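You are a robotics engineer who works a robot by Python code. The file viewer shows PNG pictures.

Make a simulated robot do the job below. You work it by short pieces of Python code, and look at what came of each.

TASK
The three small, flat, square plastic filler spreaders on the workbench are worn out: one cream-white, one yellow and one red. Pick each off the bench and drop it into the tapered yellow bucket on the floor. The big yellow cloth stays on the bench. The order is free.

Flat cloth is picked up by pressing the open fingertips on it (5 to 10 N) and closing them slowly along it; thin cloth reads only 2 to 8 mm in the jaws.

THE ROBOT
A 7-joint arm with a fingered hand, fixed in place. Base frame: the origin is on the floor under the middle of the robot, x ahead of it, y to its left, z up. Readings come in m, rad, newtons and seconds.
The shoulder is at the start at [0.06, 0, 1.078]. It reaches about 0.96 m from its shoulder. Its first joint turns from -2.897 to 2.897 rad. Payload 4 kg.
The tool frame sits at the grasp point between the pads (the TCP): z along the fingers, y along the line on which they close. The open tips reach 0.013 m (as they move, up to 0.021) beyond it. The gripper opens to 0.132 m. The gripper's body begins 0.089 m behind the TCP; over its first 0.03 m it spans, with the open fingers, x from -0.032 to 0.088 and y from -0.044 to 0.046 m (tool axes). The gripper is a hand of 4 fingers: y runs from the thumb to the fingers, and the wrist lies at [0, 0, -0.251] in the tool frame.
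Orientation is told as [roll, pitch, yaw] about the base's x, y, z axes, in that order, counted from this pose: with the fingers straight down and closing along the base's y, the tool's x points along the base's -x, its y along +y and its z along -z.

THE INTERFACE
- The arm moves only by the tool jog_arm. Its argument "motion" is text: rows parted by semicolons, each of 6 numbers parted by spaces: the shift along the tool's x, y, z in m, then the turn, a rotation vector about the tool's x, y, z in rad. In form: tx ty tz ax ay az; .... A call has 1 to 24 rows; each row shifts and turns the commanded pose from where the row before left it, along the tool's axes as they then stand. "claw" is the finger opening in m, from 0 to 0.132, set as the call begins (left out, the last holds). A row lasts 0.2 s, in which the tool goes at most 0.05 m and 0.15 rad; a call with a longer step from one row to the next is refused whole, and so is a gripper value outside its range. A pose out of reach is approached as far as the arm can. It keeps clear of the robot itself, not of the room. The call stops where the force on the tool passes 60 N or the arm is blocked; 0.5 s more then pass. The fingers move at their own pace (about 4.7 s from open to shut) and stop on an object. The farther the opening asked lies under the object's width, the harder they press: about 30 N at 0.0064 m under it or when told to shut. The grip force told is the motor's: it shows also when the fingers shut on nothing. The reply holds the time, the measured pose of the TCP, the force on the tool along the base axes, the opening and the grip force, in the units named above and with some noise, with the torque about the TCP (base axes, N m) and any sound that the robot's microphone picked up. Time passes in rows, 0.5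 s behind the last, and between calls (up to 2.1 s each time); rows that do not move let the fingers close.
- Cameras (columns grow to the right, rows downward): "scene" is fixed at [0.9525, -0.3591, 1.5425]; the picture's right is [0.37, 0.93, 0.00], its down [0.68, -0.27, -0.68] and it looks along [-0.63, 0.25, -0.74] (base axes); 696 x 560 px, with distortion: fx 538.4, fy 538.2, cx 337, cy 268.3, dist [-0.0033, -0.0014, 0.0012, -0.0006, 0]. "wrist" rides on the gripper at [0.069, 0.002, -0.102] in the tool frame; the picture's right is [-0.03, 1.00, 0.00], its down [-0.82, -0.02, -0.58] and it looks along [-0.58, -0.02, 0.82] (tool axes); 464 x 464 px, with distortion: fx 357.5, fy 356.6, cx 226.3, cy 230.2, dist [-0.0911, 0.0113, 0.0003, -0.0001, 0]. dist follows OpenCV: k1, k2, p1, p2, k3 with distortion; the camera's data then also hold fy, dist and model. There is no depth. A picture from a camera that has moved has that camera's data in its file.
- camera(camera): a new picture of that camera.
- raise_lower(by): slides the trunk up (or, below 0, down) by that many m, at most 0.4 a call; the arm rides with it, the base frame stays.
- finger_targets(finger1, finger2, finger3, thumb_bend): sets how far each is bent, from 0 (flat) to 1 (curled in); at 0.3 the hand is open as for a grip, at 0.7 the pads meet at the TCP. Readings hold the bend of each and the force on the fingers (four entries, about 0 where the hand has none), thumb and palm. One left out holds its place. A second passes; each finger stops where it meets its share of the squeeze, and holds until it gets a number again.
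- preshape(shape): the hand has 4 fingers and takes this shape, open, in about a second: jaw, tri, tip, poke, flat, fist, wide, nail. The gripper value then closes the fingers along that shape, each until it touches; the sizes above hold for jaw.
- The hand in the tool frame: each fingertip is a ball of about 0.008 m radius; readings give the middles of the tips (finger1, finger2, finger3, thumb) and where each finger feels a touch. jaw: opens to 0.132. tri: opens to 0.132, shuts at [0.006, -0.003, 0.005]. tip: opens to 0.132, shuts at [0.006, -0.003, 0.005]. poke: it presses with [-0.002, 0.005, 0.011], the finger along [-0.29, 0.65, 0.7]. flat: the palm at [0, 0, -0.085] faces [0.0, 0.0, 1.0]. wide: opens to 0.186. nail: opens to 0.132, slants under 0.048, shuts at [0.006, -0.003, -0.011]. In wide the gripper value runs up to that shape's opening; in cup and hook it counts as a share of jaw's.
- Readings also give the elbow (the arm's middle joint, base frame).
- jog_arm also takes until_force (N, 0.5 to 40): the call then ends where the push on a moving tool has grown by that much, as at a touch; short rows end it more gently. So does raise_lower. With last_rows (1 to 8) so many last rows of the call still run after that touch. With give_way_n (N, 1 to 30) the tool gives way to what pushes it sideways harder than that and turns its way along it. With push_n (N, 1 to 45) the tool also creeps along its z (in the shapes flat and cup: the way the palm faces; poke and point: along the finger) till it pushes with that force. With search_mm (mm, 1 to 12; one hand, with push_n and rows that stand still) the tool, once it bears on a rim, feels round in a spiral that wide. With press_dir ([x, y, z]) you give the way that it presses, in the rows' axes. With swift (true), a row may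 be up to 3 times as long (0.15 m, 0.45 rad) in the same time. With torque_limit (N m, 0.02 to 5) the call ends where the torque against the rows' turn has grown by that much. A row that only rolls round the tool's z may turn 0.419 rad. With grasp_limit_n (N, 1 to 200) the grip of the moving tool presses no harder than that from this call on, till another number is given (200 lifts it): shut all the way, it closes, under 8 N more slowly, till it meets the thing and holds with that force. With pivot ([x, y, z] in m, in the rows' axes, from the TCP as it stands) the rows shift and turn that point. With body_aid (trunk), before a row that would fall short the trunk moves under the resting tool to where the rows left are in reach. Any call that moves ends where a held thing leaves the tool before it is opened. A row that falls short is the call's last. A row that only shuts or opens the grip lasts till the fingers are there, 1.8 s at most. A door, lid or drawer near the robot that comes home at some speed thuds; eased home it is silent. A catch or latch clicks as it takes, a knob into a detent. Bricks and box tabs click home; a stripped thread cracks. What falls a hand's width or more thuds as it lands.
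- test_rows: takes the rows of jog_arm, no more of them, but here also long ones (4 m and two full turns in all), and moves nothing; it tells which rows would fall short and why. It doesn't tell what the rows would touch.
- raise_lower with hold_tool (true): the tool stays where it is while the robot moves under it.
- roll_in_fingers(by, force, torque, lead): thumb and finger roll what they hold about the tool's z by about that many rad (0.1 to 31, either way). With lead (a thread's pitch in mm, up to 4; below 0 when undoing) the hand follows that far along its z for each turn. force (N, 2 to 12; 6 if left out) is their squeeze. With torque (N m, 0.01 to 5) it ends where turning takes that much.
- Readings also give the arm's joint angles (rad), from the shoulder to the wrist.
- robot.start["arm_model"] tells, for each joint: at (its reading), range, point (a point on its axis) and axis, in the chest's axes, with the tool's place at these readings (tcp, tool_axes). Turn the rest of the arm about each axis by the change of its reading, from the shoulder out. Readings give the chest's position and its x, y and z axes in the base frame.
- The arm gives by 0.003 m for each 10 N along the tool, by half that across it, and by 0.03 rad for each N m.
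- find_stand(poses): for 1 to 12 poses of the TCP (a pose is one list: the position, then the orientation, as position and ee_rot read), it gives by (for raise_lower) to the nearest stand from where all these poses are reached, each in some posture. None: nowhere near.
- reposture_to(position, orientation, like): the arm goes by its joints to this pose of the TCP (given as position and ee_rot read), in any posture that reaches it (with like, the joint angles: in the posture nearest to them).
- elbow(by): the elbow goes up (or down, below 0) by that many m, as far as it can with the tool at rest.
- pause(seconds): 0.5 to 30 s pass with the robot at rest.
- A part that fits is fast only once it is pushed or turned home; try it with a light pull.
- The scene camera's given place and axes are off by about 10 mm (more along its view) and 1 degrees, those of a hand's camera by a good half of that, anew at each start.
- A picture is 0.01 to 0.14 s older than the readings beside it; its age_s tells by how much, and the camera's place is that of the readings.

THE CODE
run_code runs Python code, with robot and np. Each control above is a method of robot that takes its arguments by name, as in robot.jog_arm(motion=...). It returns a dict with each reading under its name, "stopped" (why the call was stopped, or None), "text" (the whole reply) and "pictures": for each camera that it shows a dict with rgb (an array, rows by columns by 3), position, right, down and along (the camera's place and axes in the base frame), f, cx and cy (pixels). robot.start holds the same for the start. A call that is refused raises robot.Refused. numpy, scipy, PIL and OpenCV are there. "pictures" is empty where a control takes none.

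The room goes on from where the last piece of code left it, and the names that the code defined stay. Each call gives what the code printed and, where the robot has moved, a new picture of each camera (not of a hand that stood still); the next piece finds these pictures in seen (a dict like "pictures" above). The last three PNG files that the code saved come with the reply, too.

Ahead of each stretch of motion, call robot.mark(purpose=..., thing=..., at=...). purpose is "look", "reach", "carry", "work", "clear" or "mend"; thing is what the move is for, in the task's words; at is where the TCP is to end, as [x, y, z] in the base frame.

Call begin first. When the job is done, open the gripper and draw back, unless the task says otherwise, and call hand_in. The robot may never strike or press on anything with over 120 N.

Request:
begin()

```text
The code runs in /workdir/runs/start0.
clock: 0.0
position: [0.4626, 0.0799, 1.17]
ee_rot: [0.0, -0.001, 0.0]
wrist_force: [-0.2, -0.1, 0.9]
moment: [0.01, 0.01, -0.01]
width: 0.132
grip_force: 0.0
shape: jaw
bend: [0.3, 0.3, 0.3, 0.3]
finger forces: [0.0, 0.0, 0.0, 0.1, 0.1, 0.0]
fingertips: [[0.0184, 0.0746, 0.0046], [-0.0183, 0.0732, 0.0048], [-0.0176, -0.074, 0.0049], [0.018, -0.0737, 0.0052]]
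joint angles: [-0.068, 0.113, 0.145, 1.632, -0.016, 1.398, -1.356]
elbow: [0.1386, 0.0122, 1.4422]
trunk travel left (down, up): [-0.523, 0.067]
chest position: [0.0009, 0.001, 1.0787]
chest axes: [[1.0, -0.0004, -0.0001], [0.0004, 1.0, 0.0], [0.0001, 0.0, 1.0]]
at 0 s; pictures: scene, wrist
```

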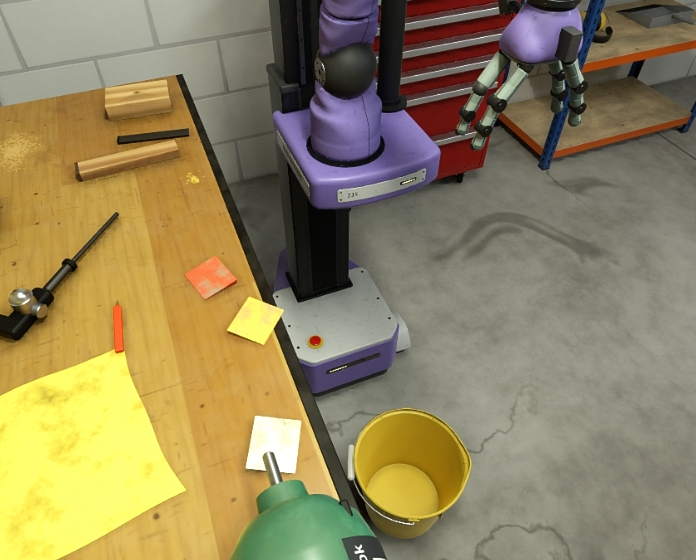

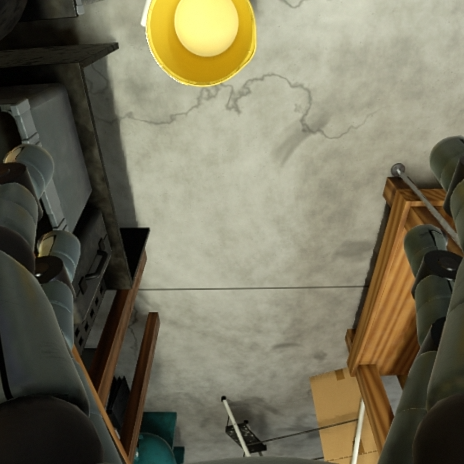

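```python
import cv2, json
from PIL import Image
s=robot.start
for k,v in s.items():
    if k not in('pictures','text'): print(k,v)
for c,p in s['pictures'].items():
    print(c,{k:v for k,v in p.items() if k!='rgb'})
im=s['pictures']['scene']['rgb']
Image.fromarray(im).resize((1392,1120),Image.LANCZOS).save('scene2.png')
Image.fromarray(im[230:560,150:480]).resize((1320,1320),Image.BICUBIC).save('crop.png')
Image.fromarray(s['pictures']['wrist']['rgb']).resize((928,928),Image.LANCZOS).save('w.png')
```

```text
stopped None
clock 0.0
position [0.4626, 0.0799, 1.17]
ee_rot [0.0, -0.001, 0.0]
wrist_force [-0.2, -0.1, 0.9]
moment [0.01, 0.01, -0.01]
width 0.132
grip_force 0.0
shape jaw
bend [0.3, 0.3, 0.3, 0.3]
finger forces [0.0, 0.0, 0.0, 0.1, 0.1, 0.0]
fingertips [[0.0184, 0.0746, 0.0046], [-0.0183, 0.0732, 0.0048], [-0.0176, -0.074, 0.0049], [0.018, -0.0737, 0.0052]]
joint angles [-0.068, 0.113, 0.145, 1.632, -0.016, 1.398, -1.356]
elbow [0.1386, 0.0122, 1.4422]
trunk travel left (down, up) [-0.523, 0.067]
chest position [0.0009, 0.001, 1.0787]
chest axes [[1.0, -0.0004, -0.0001], [0.0004, 1.0, 0.0], [0.0001, 0.0, 1.0]]
arm_model {'at': [-0.06737, 0.1131, 0.14521, 1.63118, -0.01658, 1.39853, -1.35595], 'range': [[-2.86234, 2.86234], [-1.46608, 2.05949], [-2.56563, 2.56563], [0.03491, 2.56563], [-2.86234, 2.86234], [-2.00713, 2.00713], [-3.00197, 3.00197]], 'point': [[0.0599, 0.0, -0.1654], [0.0598, -0.0001, 0.0002], [0.0723, 0.0008, 0.1104], [0.1378, 0.0106, 0.3633], [0.246, 0.0336, 0.3821], [0.4623, 0.0806, 0.3437], [0.4623, 0.0807, 0.2737]], 'axis': [[0.0001, 0.0, -1.0], [-0.0673, 0.9977, 0.0], [0.1124, 0.0075, 0.9936], [-0.21, 0.9776, 0.0163], [0.9627, 0.2096, -0.1713], [-0.2127, 0.9771, 0.0001], [0.0001, 0.0001, -1.0]], 'slides': [False, False, False, False, False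, False, False], 'tcp': [0.4623, 0.0807, 0.0923], 'tool_axes': [[-1.0, 0.0004, -0.0001], [0.0004, 1.0, 0.0001], [0.0001, 0.0001, -1.0]]}
scene {'position': array([ 0.9525, -0.3591,  1.5425]), 'right': array([0.3675, 0.93  , 0.    ]), 'down': array([ 0.6838, -0.2702, -0.6778]), 'along': array([-0.6304,  0.2491, -0.7352]), 'f': 538.4, 'cx': 337.0, 'cy': 268.3, 'fy': 538.2, 'dist': array([-0.0033, -0.0014,  0.0012, -0.0006,  0.    ]), 'model': 'radial', 'age_s': 0.106}
wrist {'position': array([0.3946, 0.0812, 1.2713]), 'right': array([0.0271, 0.9997, 0.002 ]), 'down': array([ 0.8164, -0.0234,  0.577 ]), 'along': array([ 0.5768, -0.014 , -0.8167]), 'f': 357.5, 'cx': 226.3, 'cy': 230.2, 'fy': 356.6, 'dist': array([-0.0911,  0.0113,  0.0003, -0.0001,  0.    ]), 'model': 'radial', 'age_s': 0.109}
at 0 s; pictures: scene2.png, crop.png, w.png
```

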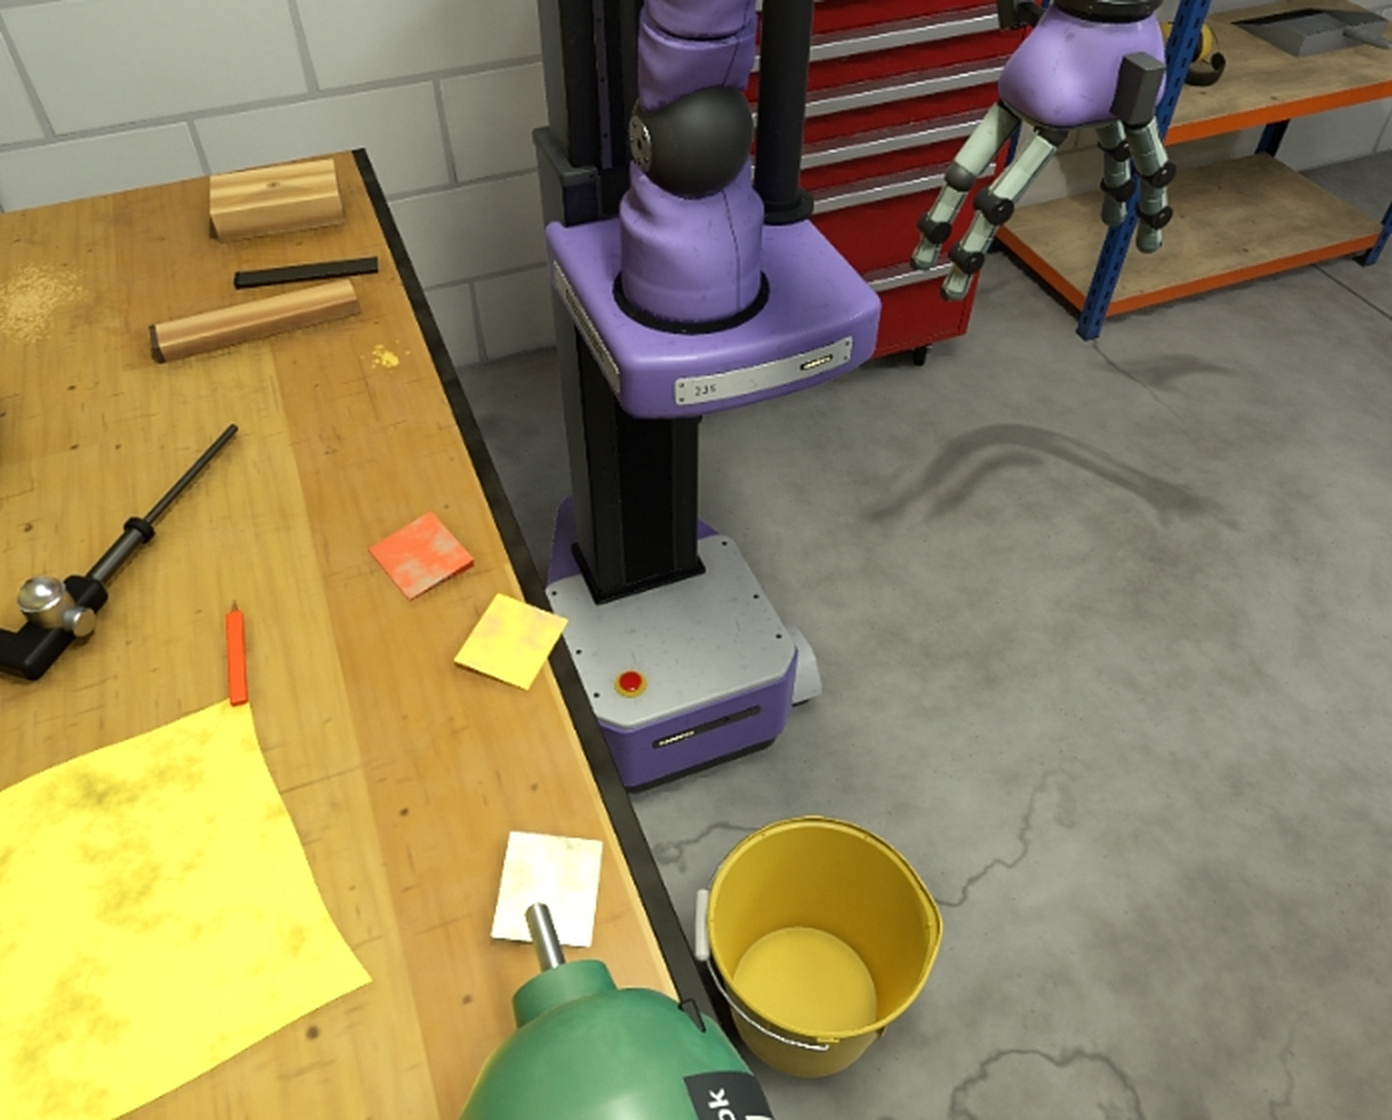

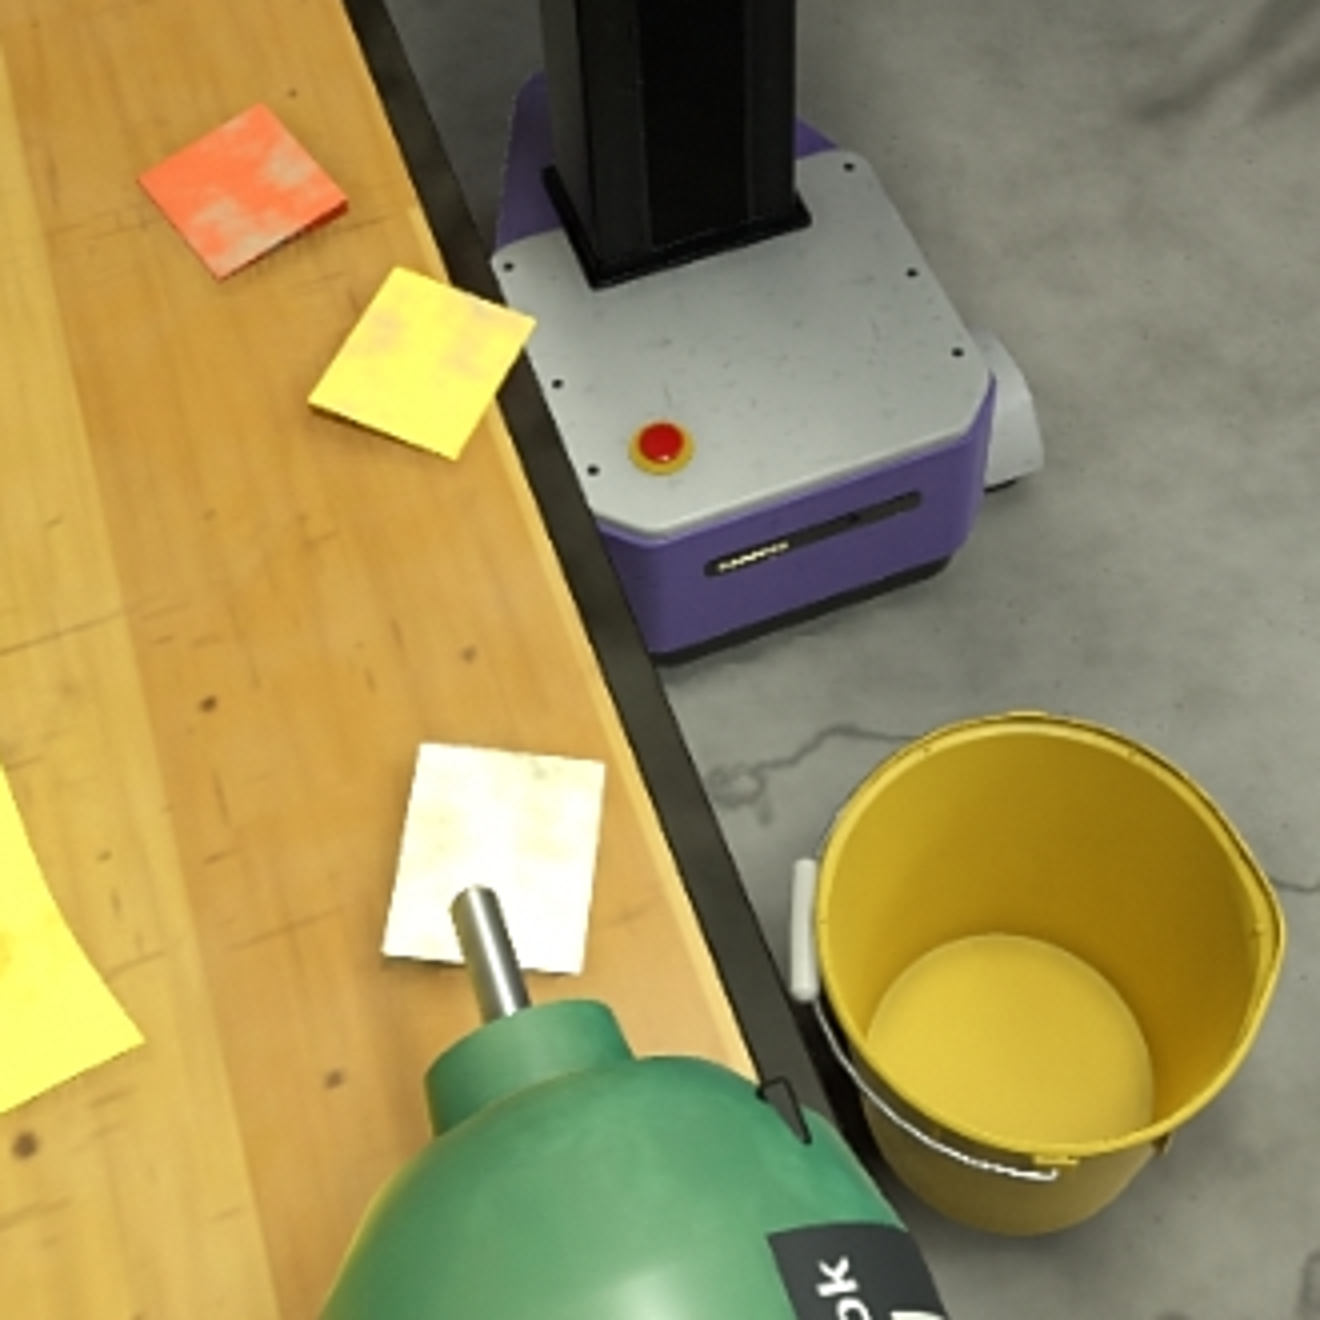

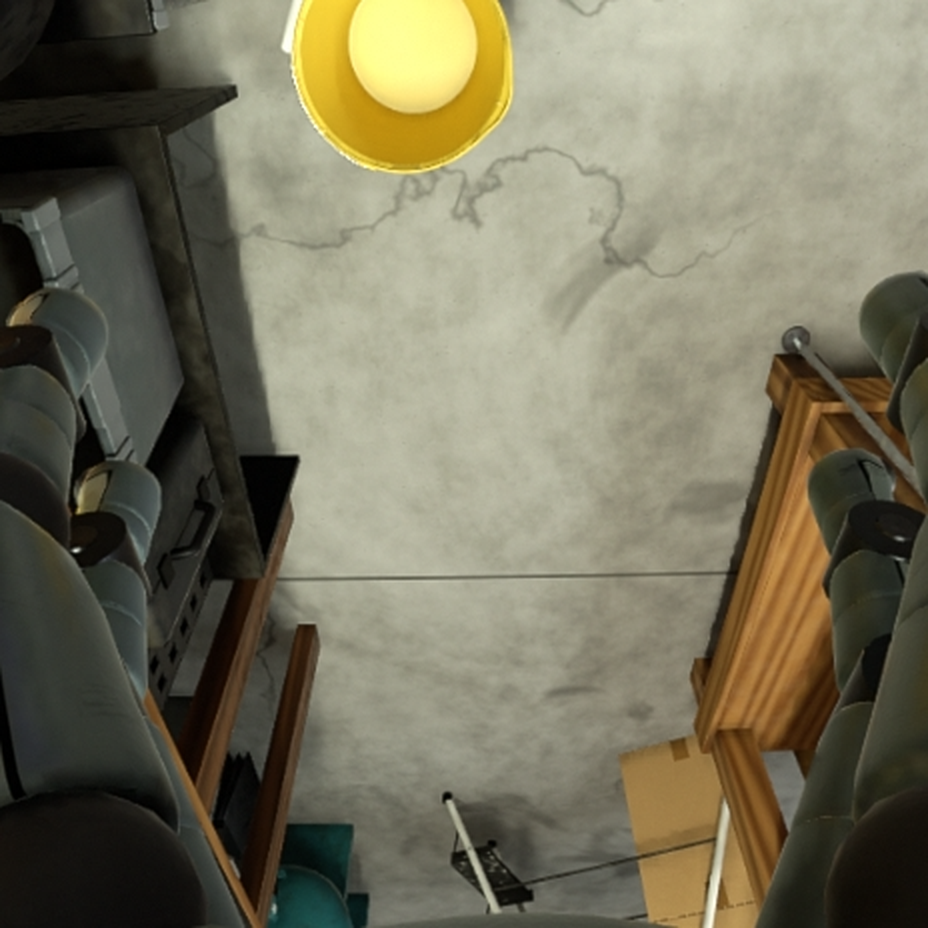

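```python
from scipy.spatial.transform import Rotation as Rot
def Kd(p):
    return np.array([[p['f'],0,p['cx']],[0,p.get('fy',p['f']),p['cy']],[0,0,1.]]),np.array(p['dist'],float)
def Rc(p): return np.array([p['right'],p['down'],p['along']],float).T
def ray(p,uv):
    K,d=Kd(p)
    n=cv2.undistortPointsIter(np.array([[uv]],float),K,d,None,None,(3,50,1e-9))[0,0]
    v=Rc(p)@np.array([n[0],n[1],1]); return np.array(p['position'],float),v/np.linalg.norm(v)
def onz(p,uv,z):
    o,v=ray(p,uv); return o+v*(z-o[2])/v[2]
def proj(p,X):
    K,d=Kd(p); X=np.atleast_2d(X)
    c=(X-p['position'])@Rc(p)
    return cv2.projectPoints(c.astype(float),np.zeros(3),np.zeros(3),K,d)[0][:,0]
def tri(rs):
    A=np.zeros((3,3));b=np.zeros(3)
    for o,v in rs:
        M=np.eye(3)-np.outer(v,v);A+=M;b+=M@o
    X=np.linalg.solve(A,b)
    return X,[np.linalg.norm(np.cross(X-o,v)) for o,v in rs]
np.set_printoptions(precision=4,suppress=True,linewidth=150)
S0=s['pictures']['scene'];W0=s['pictures']['wrist']
def c2(u,v): return (150+(u+.5)/4-.5,230+(v+.5)/4-.5)
cor={'red':[c2(137,180),c2(260,102),c2(348,200),c2(221,278)],
'yel':[c2(398,267),c2(537,320),c2(455,459),c2(309,400)],
'wht':[c2(421,744),c2(605,762),c2(580,973),c2(384,954)]}
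for h in(0.75,0.8,0.85,0.9,0.95,1.0):
    print('h',h)
    for k,c in cor.items():
        P=np.array([onz(S0,u,h) for u in c])
        e=np.roll(P,-1,0)-P
        print(' ',k,P.mean(0),np.linalg.norm(e,axis=1),np.degrees(np.arctan2(e[:,1],e[:,0])))
    print('  edge',onz(S0,(182,75),h),onz(S0,c2(655,660),h),onz(S0,c2(820,1090),h),'inner',onz(S0,c2(600,680),h))
print('bucket bottom',tri([ray(S0,c2(1010,1065)),ray(W0,(206,22))]))
print(onz(S0,c2(1010,1065),0.01),onz(W0,(206,22),0.01))
# fingertips
Rt=np.diag([-1,1,-1.])
T=np.array(s['position'])+np.array(s['fingertips'])@Rt.T
print(proj(S0,T)*2,proj(W0,T)*2)
```

```text
h 0.75
  red [ 0.2018 -0.3318  0.75  ] [0.0752 0.0858 0.0733 0.0815] [ 114.0433   17.0619  -69.1329 -161.8843]
  yel [ 0.3372 -0.2764  0.75  ] [0.0757 0.0841 0.0762 0.0843] [  43.2814  -43.2302 -136.5372  136.4047]
  wht [ 0.5782 -0.3153  0.75  ] [0.0743 0.0845 0.0738 0.0851] [  62.4162  -25.2226 -117.1326  155.086 ]
  edge [-0.6322 -0.2327  0.75  ] [ 0.5217 -0.2306  0.75  ] [ 0.705  -0.2341  0.75  ] inner [ 0.522  -0.2546  0.75  ]
h 0.8
  red [ 0.2492 -0.3336  0.8   ] [0.0704 0.0804 0.0687 0.0764] [ 114.0433   17.0619  -69.1329 -161.8843]
  yel [ 0.3761 -0.2816  0.8   ] [0.0709 0.0788 0.0714 0.079 ] [  43.2814  -43.2302 -136.5372  136.4047]
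  wht [ 0.6018 -0.3181  0.8   ] [0.0696 0.0792 0.0691 0.0798] [  62.4162  -25.2226 -117.1326  155.086 ]
  edge [-0.5322 -0.2406  0.8   ] [ 0.5488 -0.2387  0.8   ] [ 0.7206 -0.242   0.8   ] inner [ 0.5491 -0.2612  0.8   ]
h 0.85
  red [ 0.2965 -0.3353  0.85  ] [0.0657 0.075  0.064  0.0712] [ 114.0433   17.0619  -69.1329 -161.8843]
  yel [ 0.4149 -0.2869  0.85  ] [0.0661 0.0735 0.0666 0.0737] [  43.2814  -43.2302 -136.5372  136.4047]
  wht [ 0.6254 -0.3209  0.85  ] [0.0649 0.0739 0.0645 0.0744] [  62.4162  -25.2226 -117.1326  155.086 ]
  edge [-0.4322 -0.2486  0.85  ] [ 0.576  -0.2468  0.85  ] [ 0.7362 -0.2499  0.85  ] inner [ 0.5763 -0.2678  0.85  ]
h 0.9
  red [ 0.3439 -0.337   0.9   ] [0.061  0.0695 0.0594 0.0661] [ 114.0433   17.0619  -69.1329 -161.8843]
  yel [ 0.4537 -0.2921  0.9   ] [0.0614 0.0682 0.0618 0.0683] [  43.2814  -43.2302 -136.5372  136.4047]
  wht [ 0.649  -0.3236  0.9   ] [0.0602 0.0685 0.0598 0.069 ] [  62.4162  -25.2226 -117.1326  155.086 ]
  edge [-0.3323 -0.2566  0.9   ] [ 0.6032 -0.2549  0.9   ] [ 0.7518 -0.2578  0.9   ] inner [ 0.6035 -0.2744  0.9   ]
h 0.95
  red [ 0.3913 -0.3387  0.95  ] [0.0562 0.0641 0.0548 0.0609] [ 114.0433   17.0619  -69.1329 -161.8843]
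  yel [ 0.4925 -0.2973  0.95  ] [0.0566 0.0629 0.057  0.063 ] [  43.2814  -43.2302 -136.5372  136.4047]
  wht [ 0.6727 -0.3264  0.95  ] [0.0555 0.0632 0.0552 0.0637] [  62.4162  -25.2226 -117.1326  155.086 ]
  edge [-0.2323 -0.2646  0.95  ] [ 0.6304 -0.263   0.95  ] [ 0.7675 -0.2657  0.95  ] inner [ 0.6306 -0.281   0.95  ]
h 1.0
  red [ 0.4386 -0.3404  1.    ] [0.0515 0.0587 0.0502 0.0558] [ 114.0433   17.0619  -69.1329 -161.8843]
  yel [ 0.5313 -0.3025  1.    ] [0.0518 0.0576 0.0522 0.0577] [  43.2814  -43.2302 -136.5372  136.4047]
  wht [ 0.6963 -0.3291  1.    ] [0.0508 0.0579 0.0505 0.0583] [  62.4162  -25.2226 -117.1326  155.086 ]
  edge [-0.1323 -0.2726  1.    ] [ 0.6576 -0.2711  1.    ] [ 0.7831 -0.2735  1.    ] inner [ 0.6578 -0.2876  1.    ]
bucket bottom (array([ 0.4904,  0.0195, -0.0362]), [np.float64(0.005036764596974016), np.float64(0.005036764596974102)])
[0.507  0.0122 0.01  ] [0.484  0.0179 0.01  ]
[[1104.4931  195.3876]
 [1137.4341  223.2201]
 [ 941.7115  269.229 ]
 [ 912.8742  240.2757]] [[900.2813 326.5052]
 [832.9378 499.1874]
 [ 80.8226 513.0087]
 [ 17.4081 349.5252]]
at 0 s; pictures: none, as the robot has not moved
```

```python
def avg(cam,n=6):
    ps=[robot.camera(camera=cam)['pictures'][cam] for _ in range(n)]
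    p=dict(ps[-1]); p['rgb']=np.mean([q['rgb'].astype(float) for q in ps],0).round().astype(np.uint8)
    for k in('position','right','down','along'): p[k]=np.mean([q[k] for q in ps],0)
    return p
def crop(p,x0,y0,x1,y1,k,name):
    im=p['rgb'] if isinstance(p,dict) else p
    Image.fromarray(im[y0:y1,x0:x1]).resize(((x1-x0)*k,(y1-y0)*k),Image.BICUBIC).save(name)
S0=avg('scene');W0=avg('wrist')
crop(S0,175,240,305,360,9,'a.png')
crop(S0,440,0,620,160,7,'b.png')
crop(S0,215,400,395,560,7,'c.png')
```

```text
at 0 s; pictures: a.png, b.png, c.png
```

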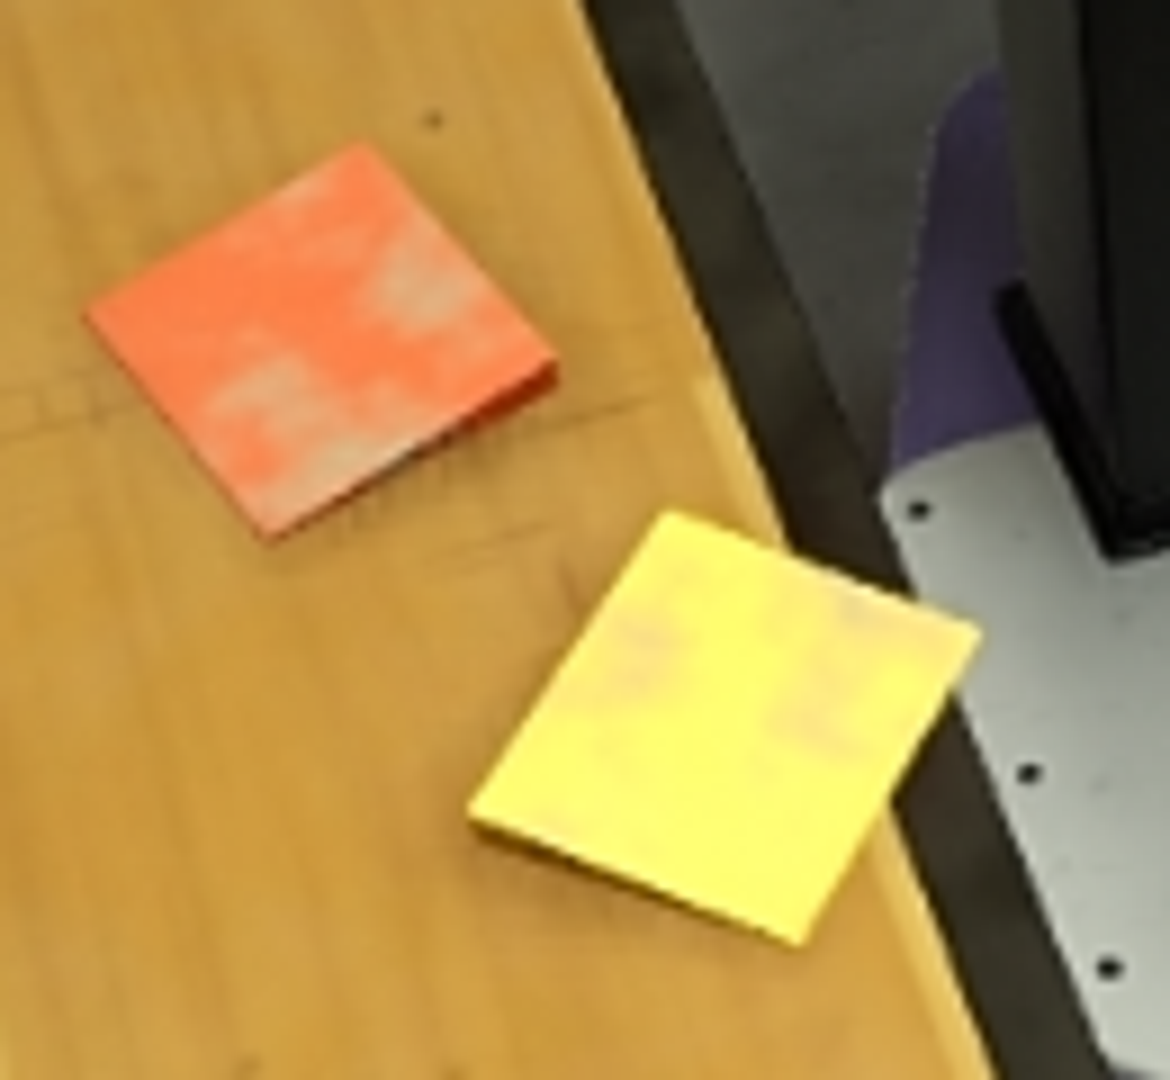

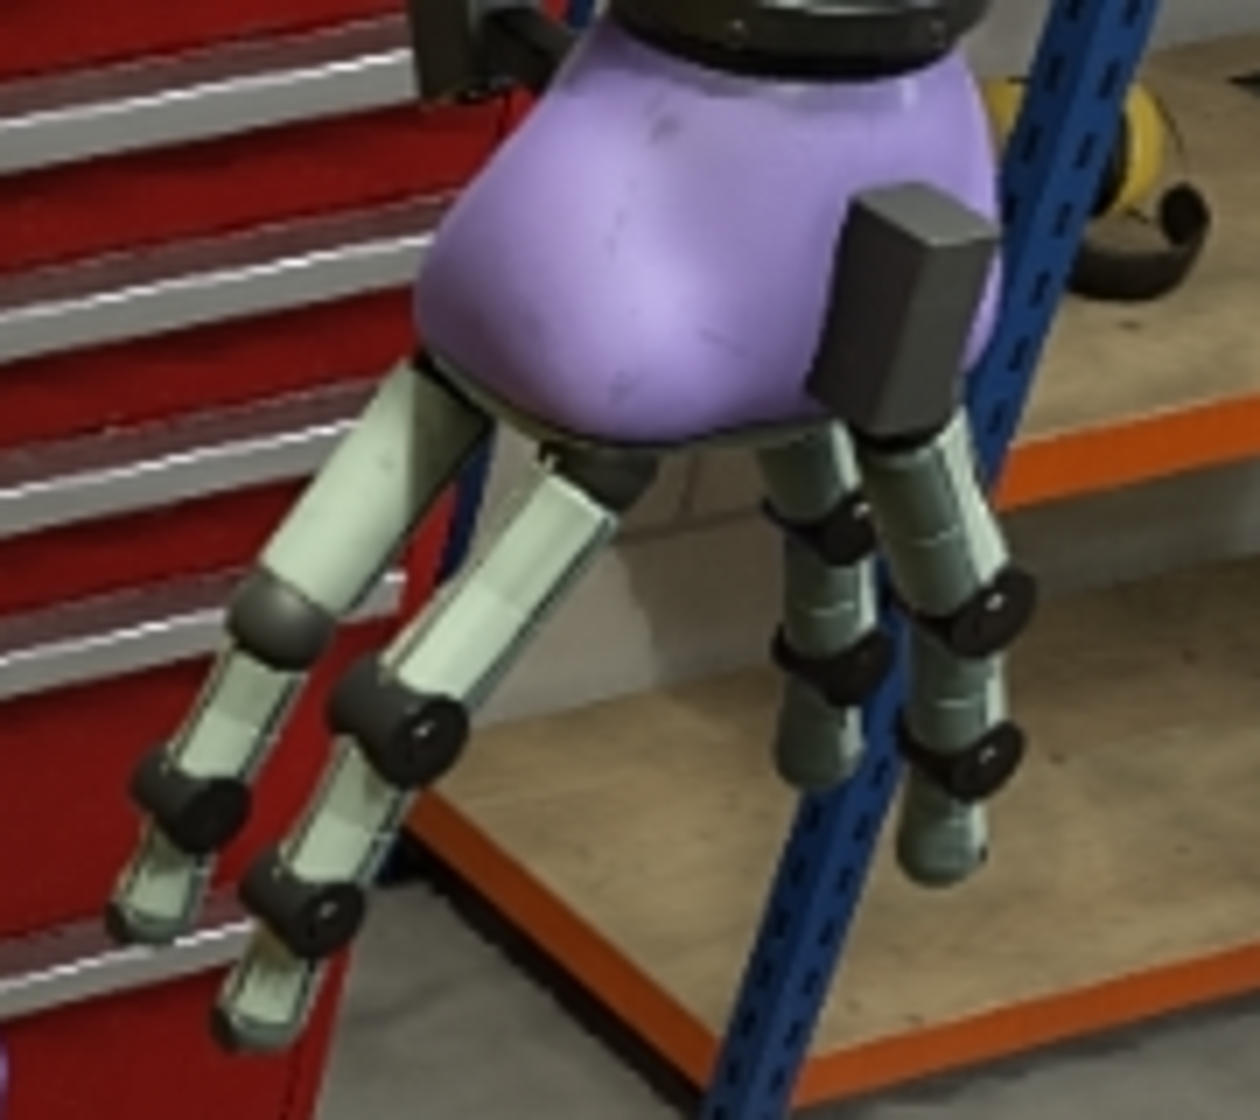

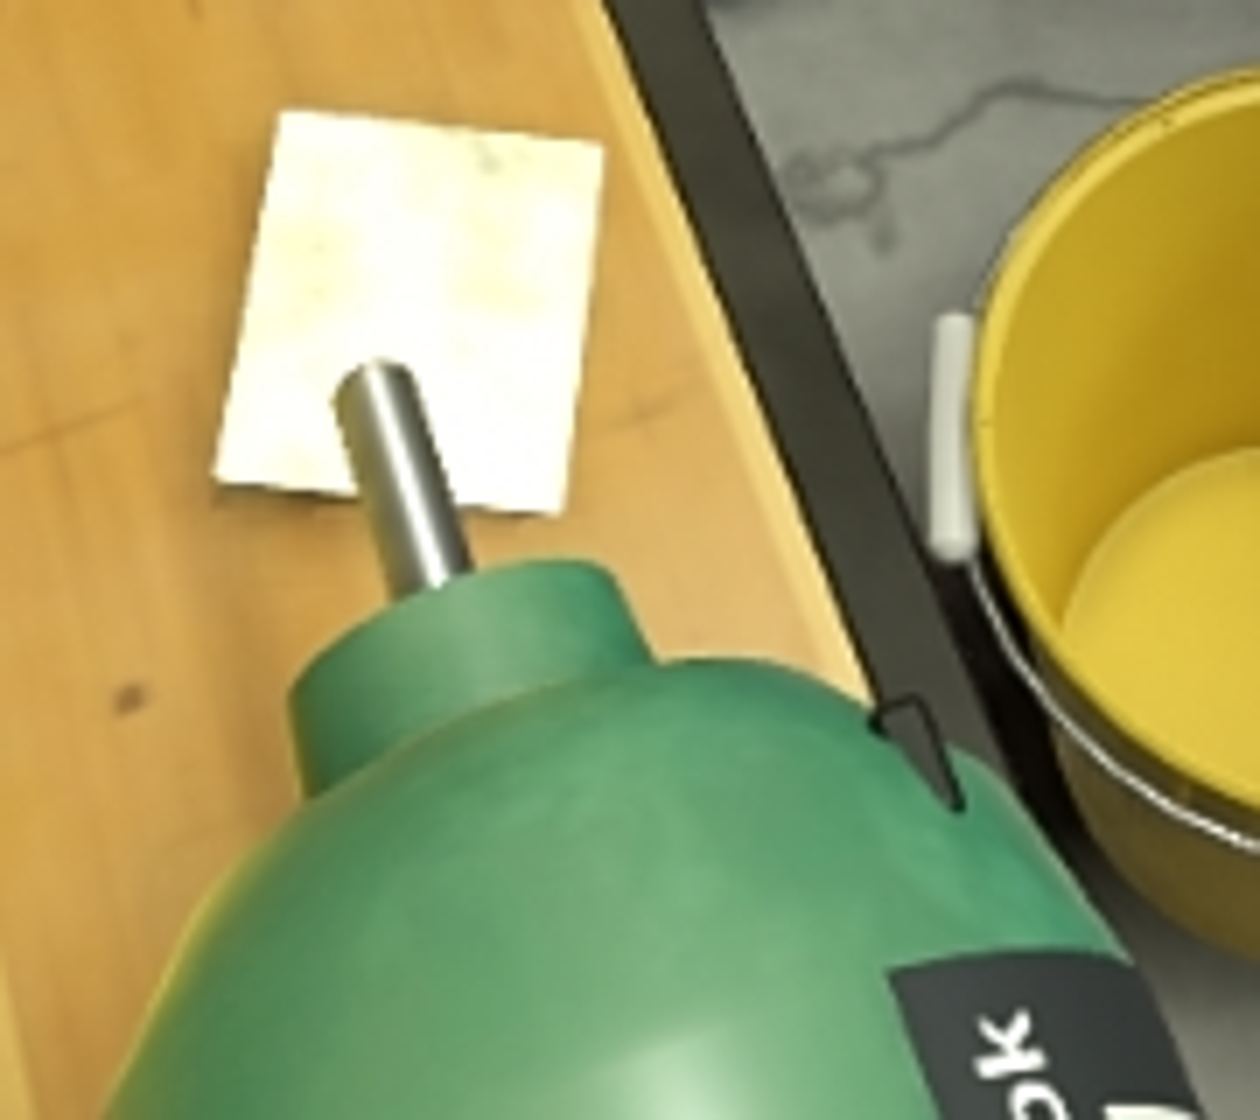

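```python
from scipy.spatial.transform import Slerp
from scipy.interpolate import CubicSpline, PchipInterpolator
R0=np.diag([-1,1,-1.])
def Rof(rpy): return Rot.from_euler('xyz',rpy).as_matrix()@R0
def Ryaw(d): return Rof([0,0,np.radians(d)])
last=dict(s)
cmdP=np.array(s['position']);cmdR=Rof(s['ee_rot'])
def rows_from(Ps,Rs,P=None,R=None):
    P=cmdP if P is None else P; R=cmdR if R is None else R
    out=[]
    for p,r in zip(Ps,Rs):
        out.append(np.r_[R.T@(p-P),Rot.from_matrix(R.T@r).as_rotvec()]);P,R=p,r
    return np.array(out)
def txt(rows): return '; '.join(' '.join('%.5f'%x for x in r) for r in rows)
def bez(C,t):
    C=[np.array(c,float) for c in C]
    while len(C)>1: C=[a*(1-t)+b*t for a,b in zip(C[:-1],C[1:])]
    return C[0]
def plan(ctrl,Rend,vmax=0.045,wmax=0.13,nmin=2):
    C=[cmdP]+list(ctrl); ts=np.linspace(0,1,400); Q=np.array([bez(C,t) for t in ts])
    L=np.r_[0,np.cumsum(np.linalg.norm(np.diff(Q,axis=0),axis=1))]
    rv=Rot.from_matrix(cmdR.T@Rend).as_rotvec(); A=np.linalg.norm(rv)
    for n in range(nmin,200):
        w=np.minimum(1,np.minimum(np.arange(1,n+1),np.arange(n,0,-1))/2.5); w/=w.sum()
        if w.max()*L[-1]<=vmax and w.max()*A<=wmax: break
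    u=np.cumsum(w)
    Ps=[np.array([np.interp(x*L[-1],L,Q[:,i]) for i in range(3)]) for x in u]
    Rs=[cmdR@Rot.from_rotvec(rv*x).as_matrix() for x in u]
    return Ps,Rs
def show(r):
    for k in('stopped','clock','position','ee_rot','wrist_force','moment','width','grip_force','shape','finger forces','fingertips','joint angles','elbow'):
        print(k,r.get(k))
def run(Ps,Rs,**kw):
    global cmdP,cmdR,last
    r=robot.jog_arm(motion=txt(rows_from(Ps,Rs)),**kw); last=r
    if r['stopped'] or 'push_n' in kw or 'until_force' in kw:
        cmdP=np.array(r['position']);cmdR=Rof(r['ee_rot'])
    else: cmdP,cmdR=Ps[-1],Rs[-1]
    return r
Ps,Rs=plan([[0.365,-0.235,1.16]],Ryaw(-32))
print(len(Ps),robot.test_rows(motion=txt(rows_from(Ps,Rs)))['text'])
robot.mark(purpose='reach',thing='red filler spreader',at=[0.365,-0.235,1.16])
r=run(Ps,Rs);print(r['text'])
W1=avg('wrist');S1=avg('scene');r1=r
crop(W1,0,0,464,464,3,'a.png')
```

```text
9 every row is in reach
fingertips at the last pose, as now bent (base frame): [[0.389, -0.162, 1.156], [0.419, -0.181, 1.155], [0.341, -0.306, 1.156], [0.31, -0.287, 1.156]]
clock: 2.4
position: [0.3639, -0.2341, 1.159]
ee_rot: [0.002, 0.002, -0.558]
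wrist_force: [0.6, 0.7, 0.4]
moment: [-0.02, -0.03, -0.02]
width: 0.132
grip_force: 0.1
shape: jaw
bend: [0.3, 0.3, 0.3, 0.3]
finger forces: [0.0, 0.0, 0.0, 0.0, 0.0, 0.1]
fingertips: [[0.0184, 0.0746, 0.0046], [-0.0183, 0.0732, 0.0048], [-0.0176, -0.074, 0.0049], [0.018, -0.0737, 0.0052]]
joint angles: [0.375, 0.044, -0.29, 1.751, 0.014, 1.351, -1.681]
elbow: [0.1046, -0.0281, 1.4472]
joints allow a turn about the tool's z of: [4.712, -1.222]
trunk travel left (down, up): [-0.523, 0.067]
chest position: [0.0008, 0.001, 1.0787]
chest axes: [[1.0, -0.0004, -0.0001], [0.0004, 1.0, -0.0001], [0.0001, 0.0001, 1.0]]
at 2 s; pictures: scene, wrist, a.png
```

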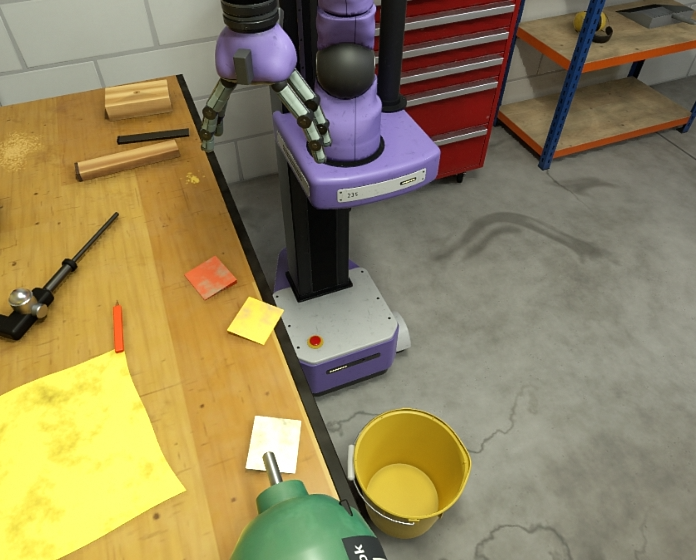

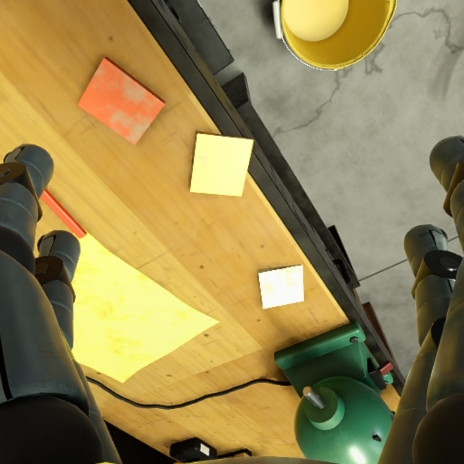

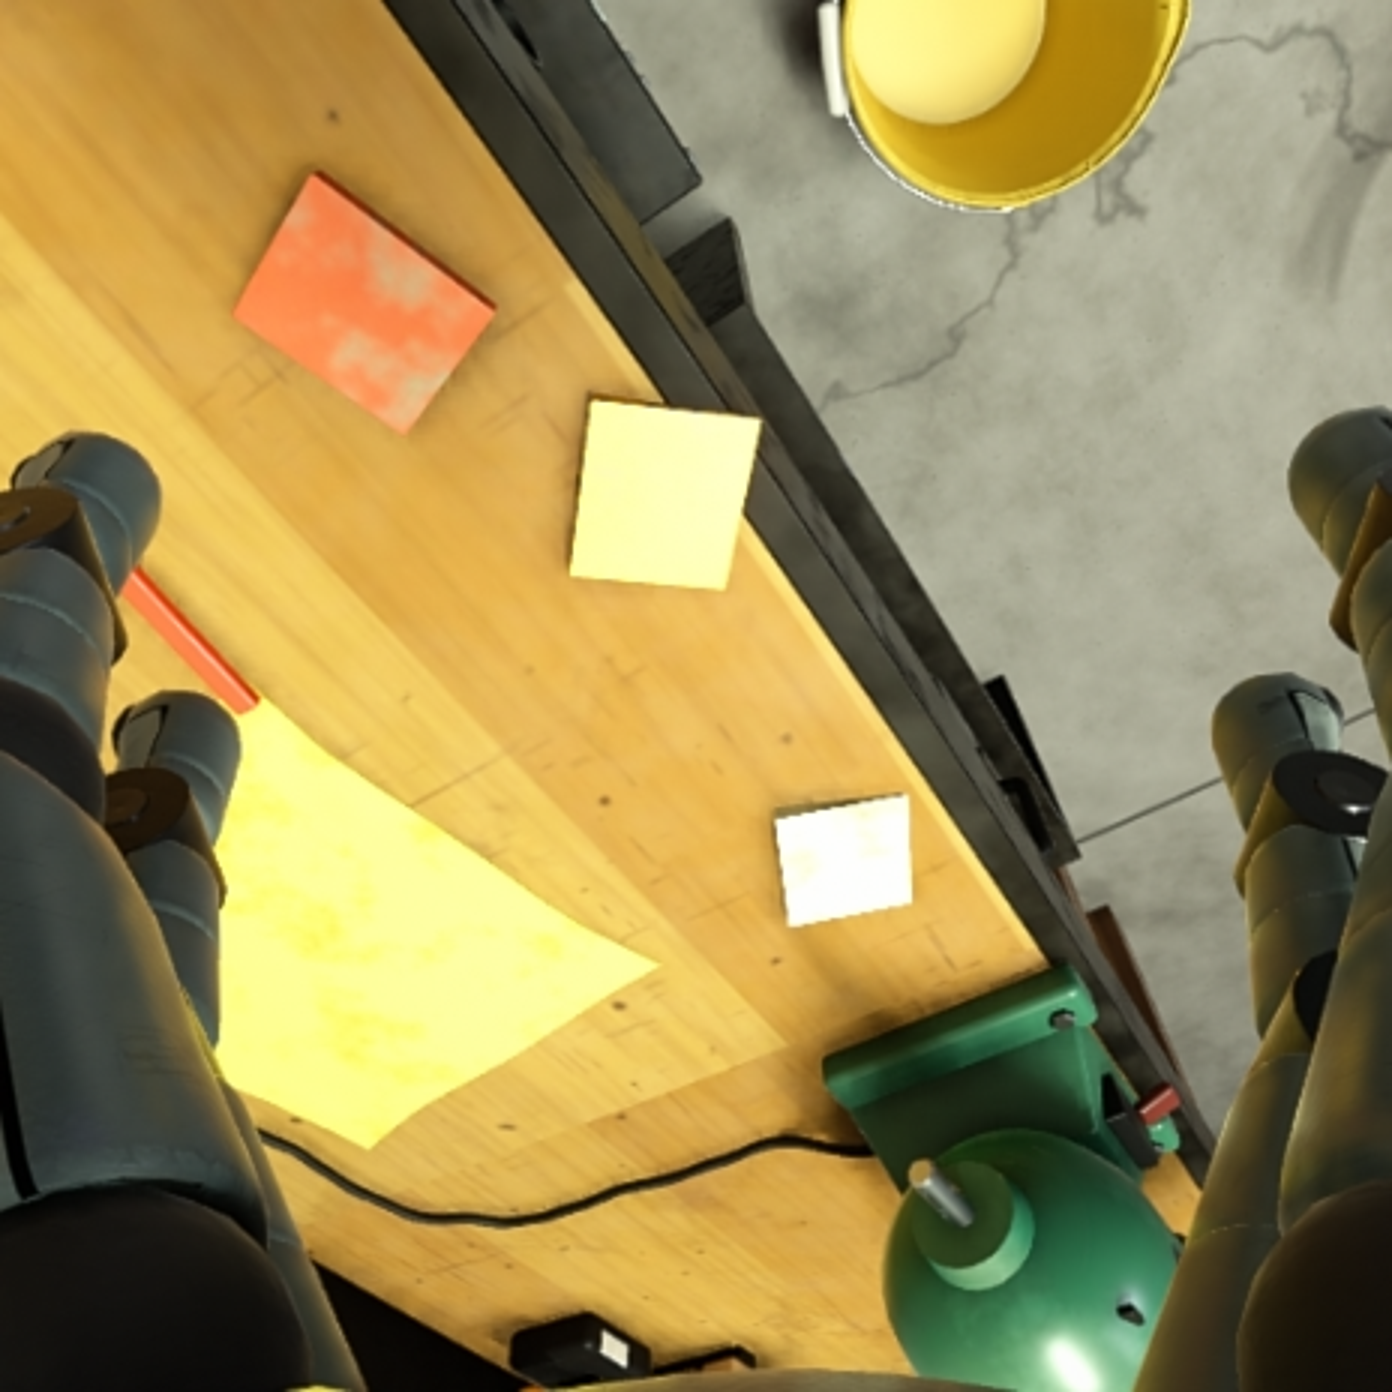

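```python
crop(S1,185,70,345,180,8,'a.png')
crop(W1,70,45,270,205,7,'b.png')
crop(S1,320,370,600,560,5,'c.png')
```

```text
at 2 s; pictures: a.png, b.png, c.png
```

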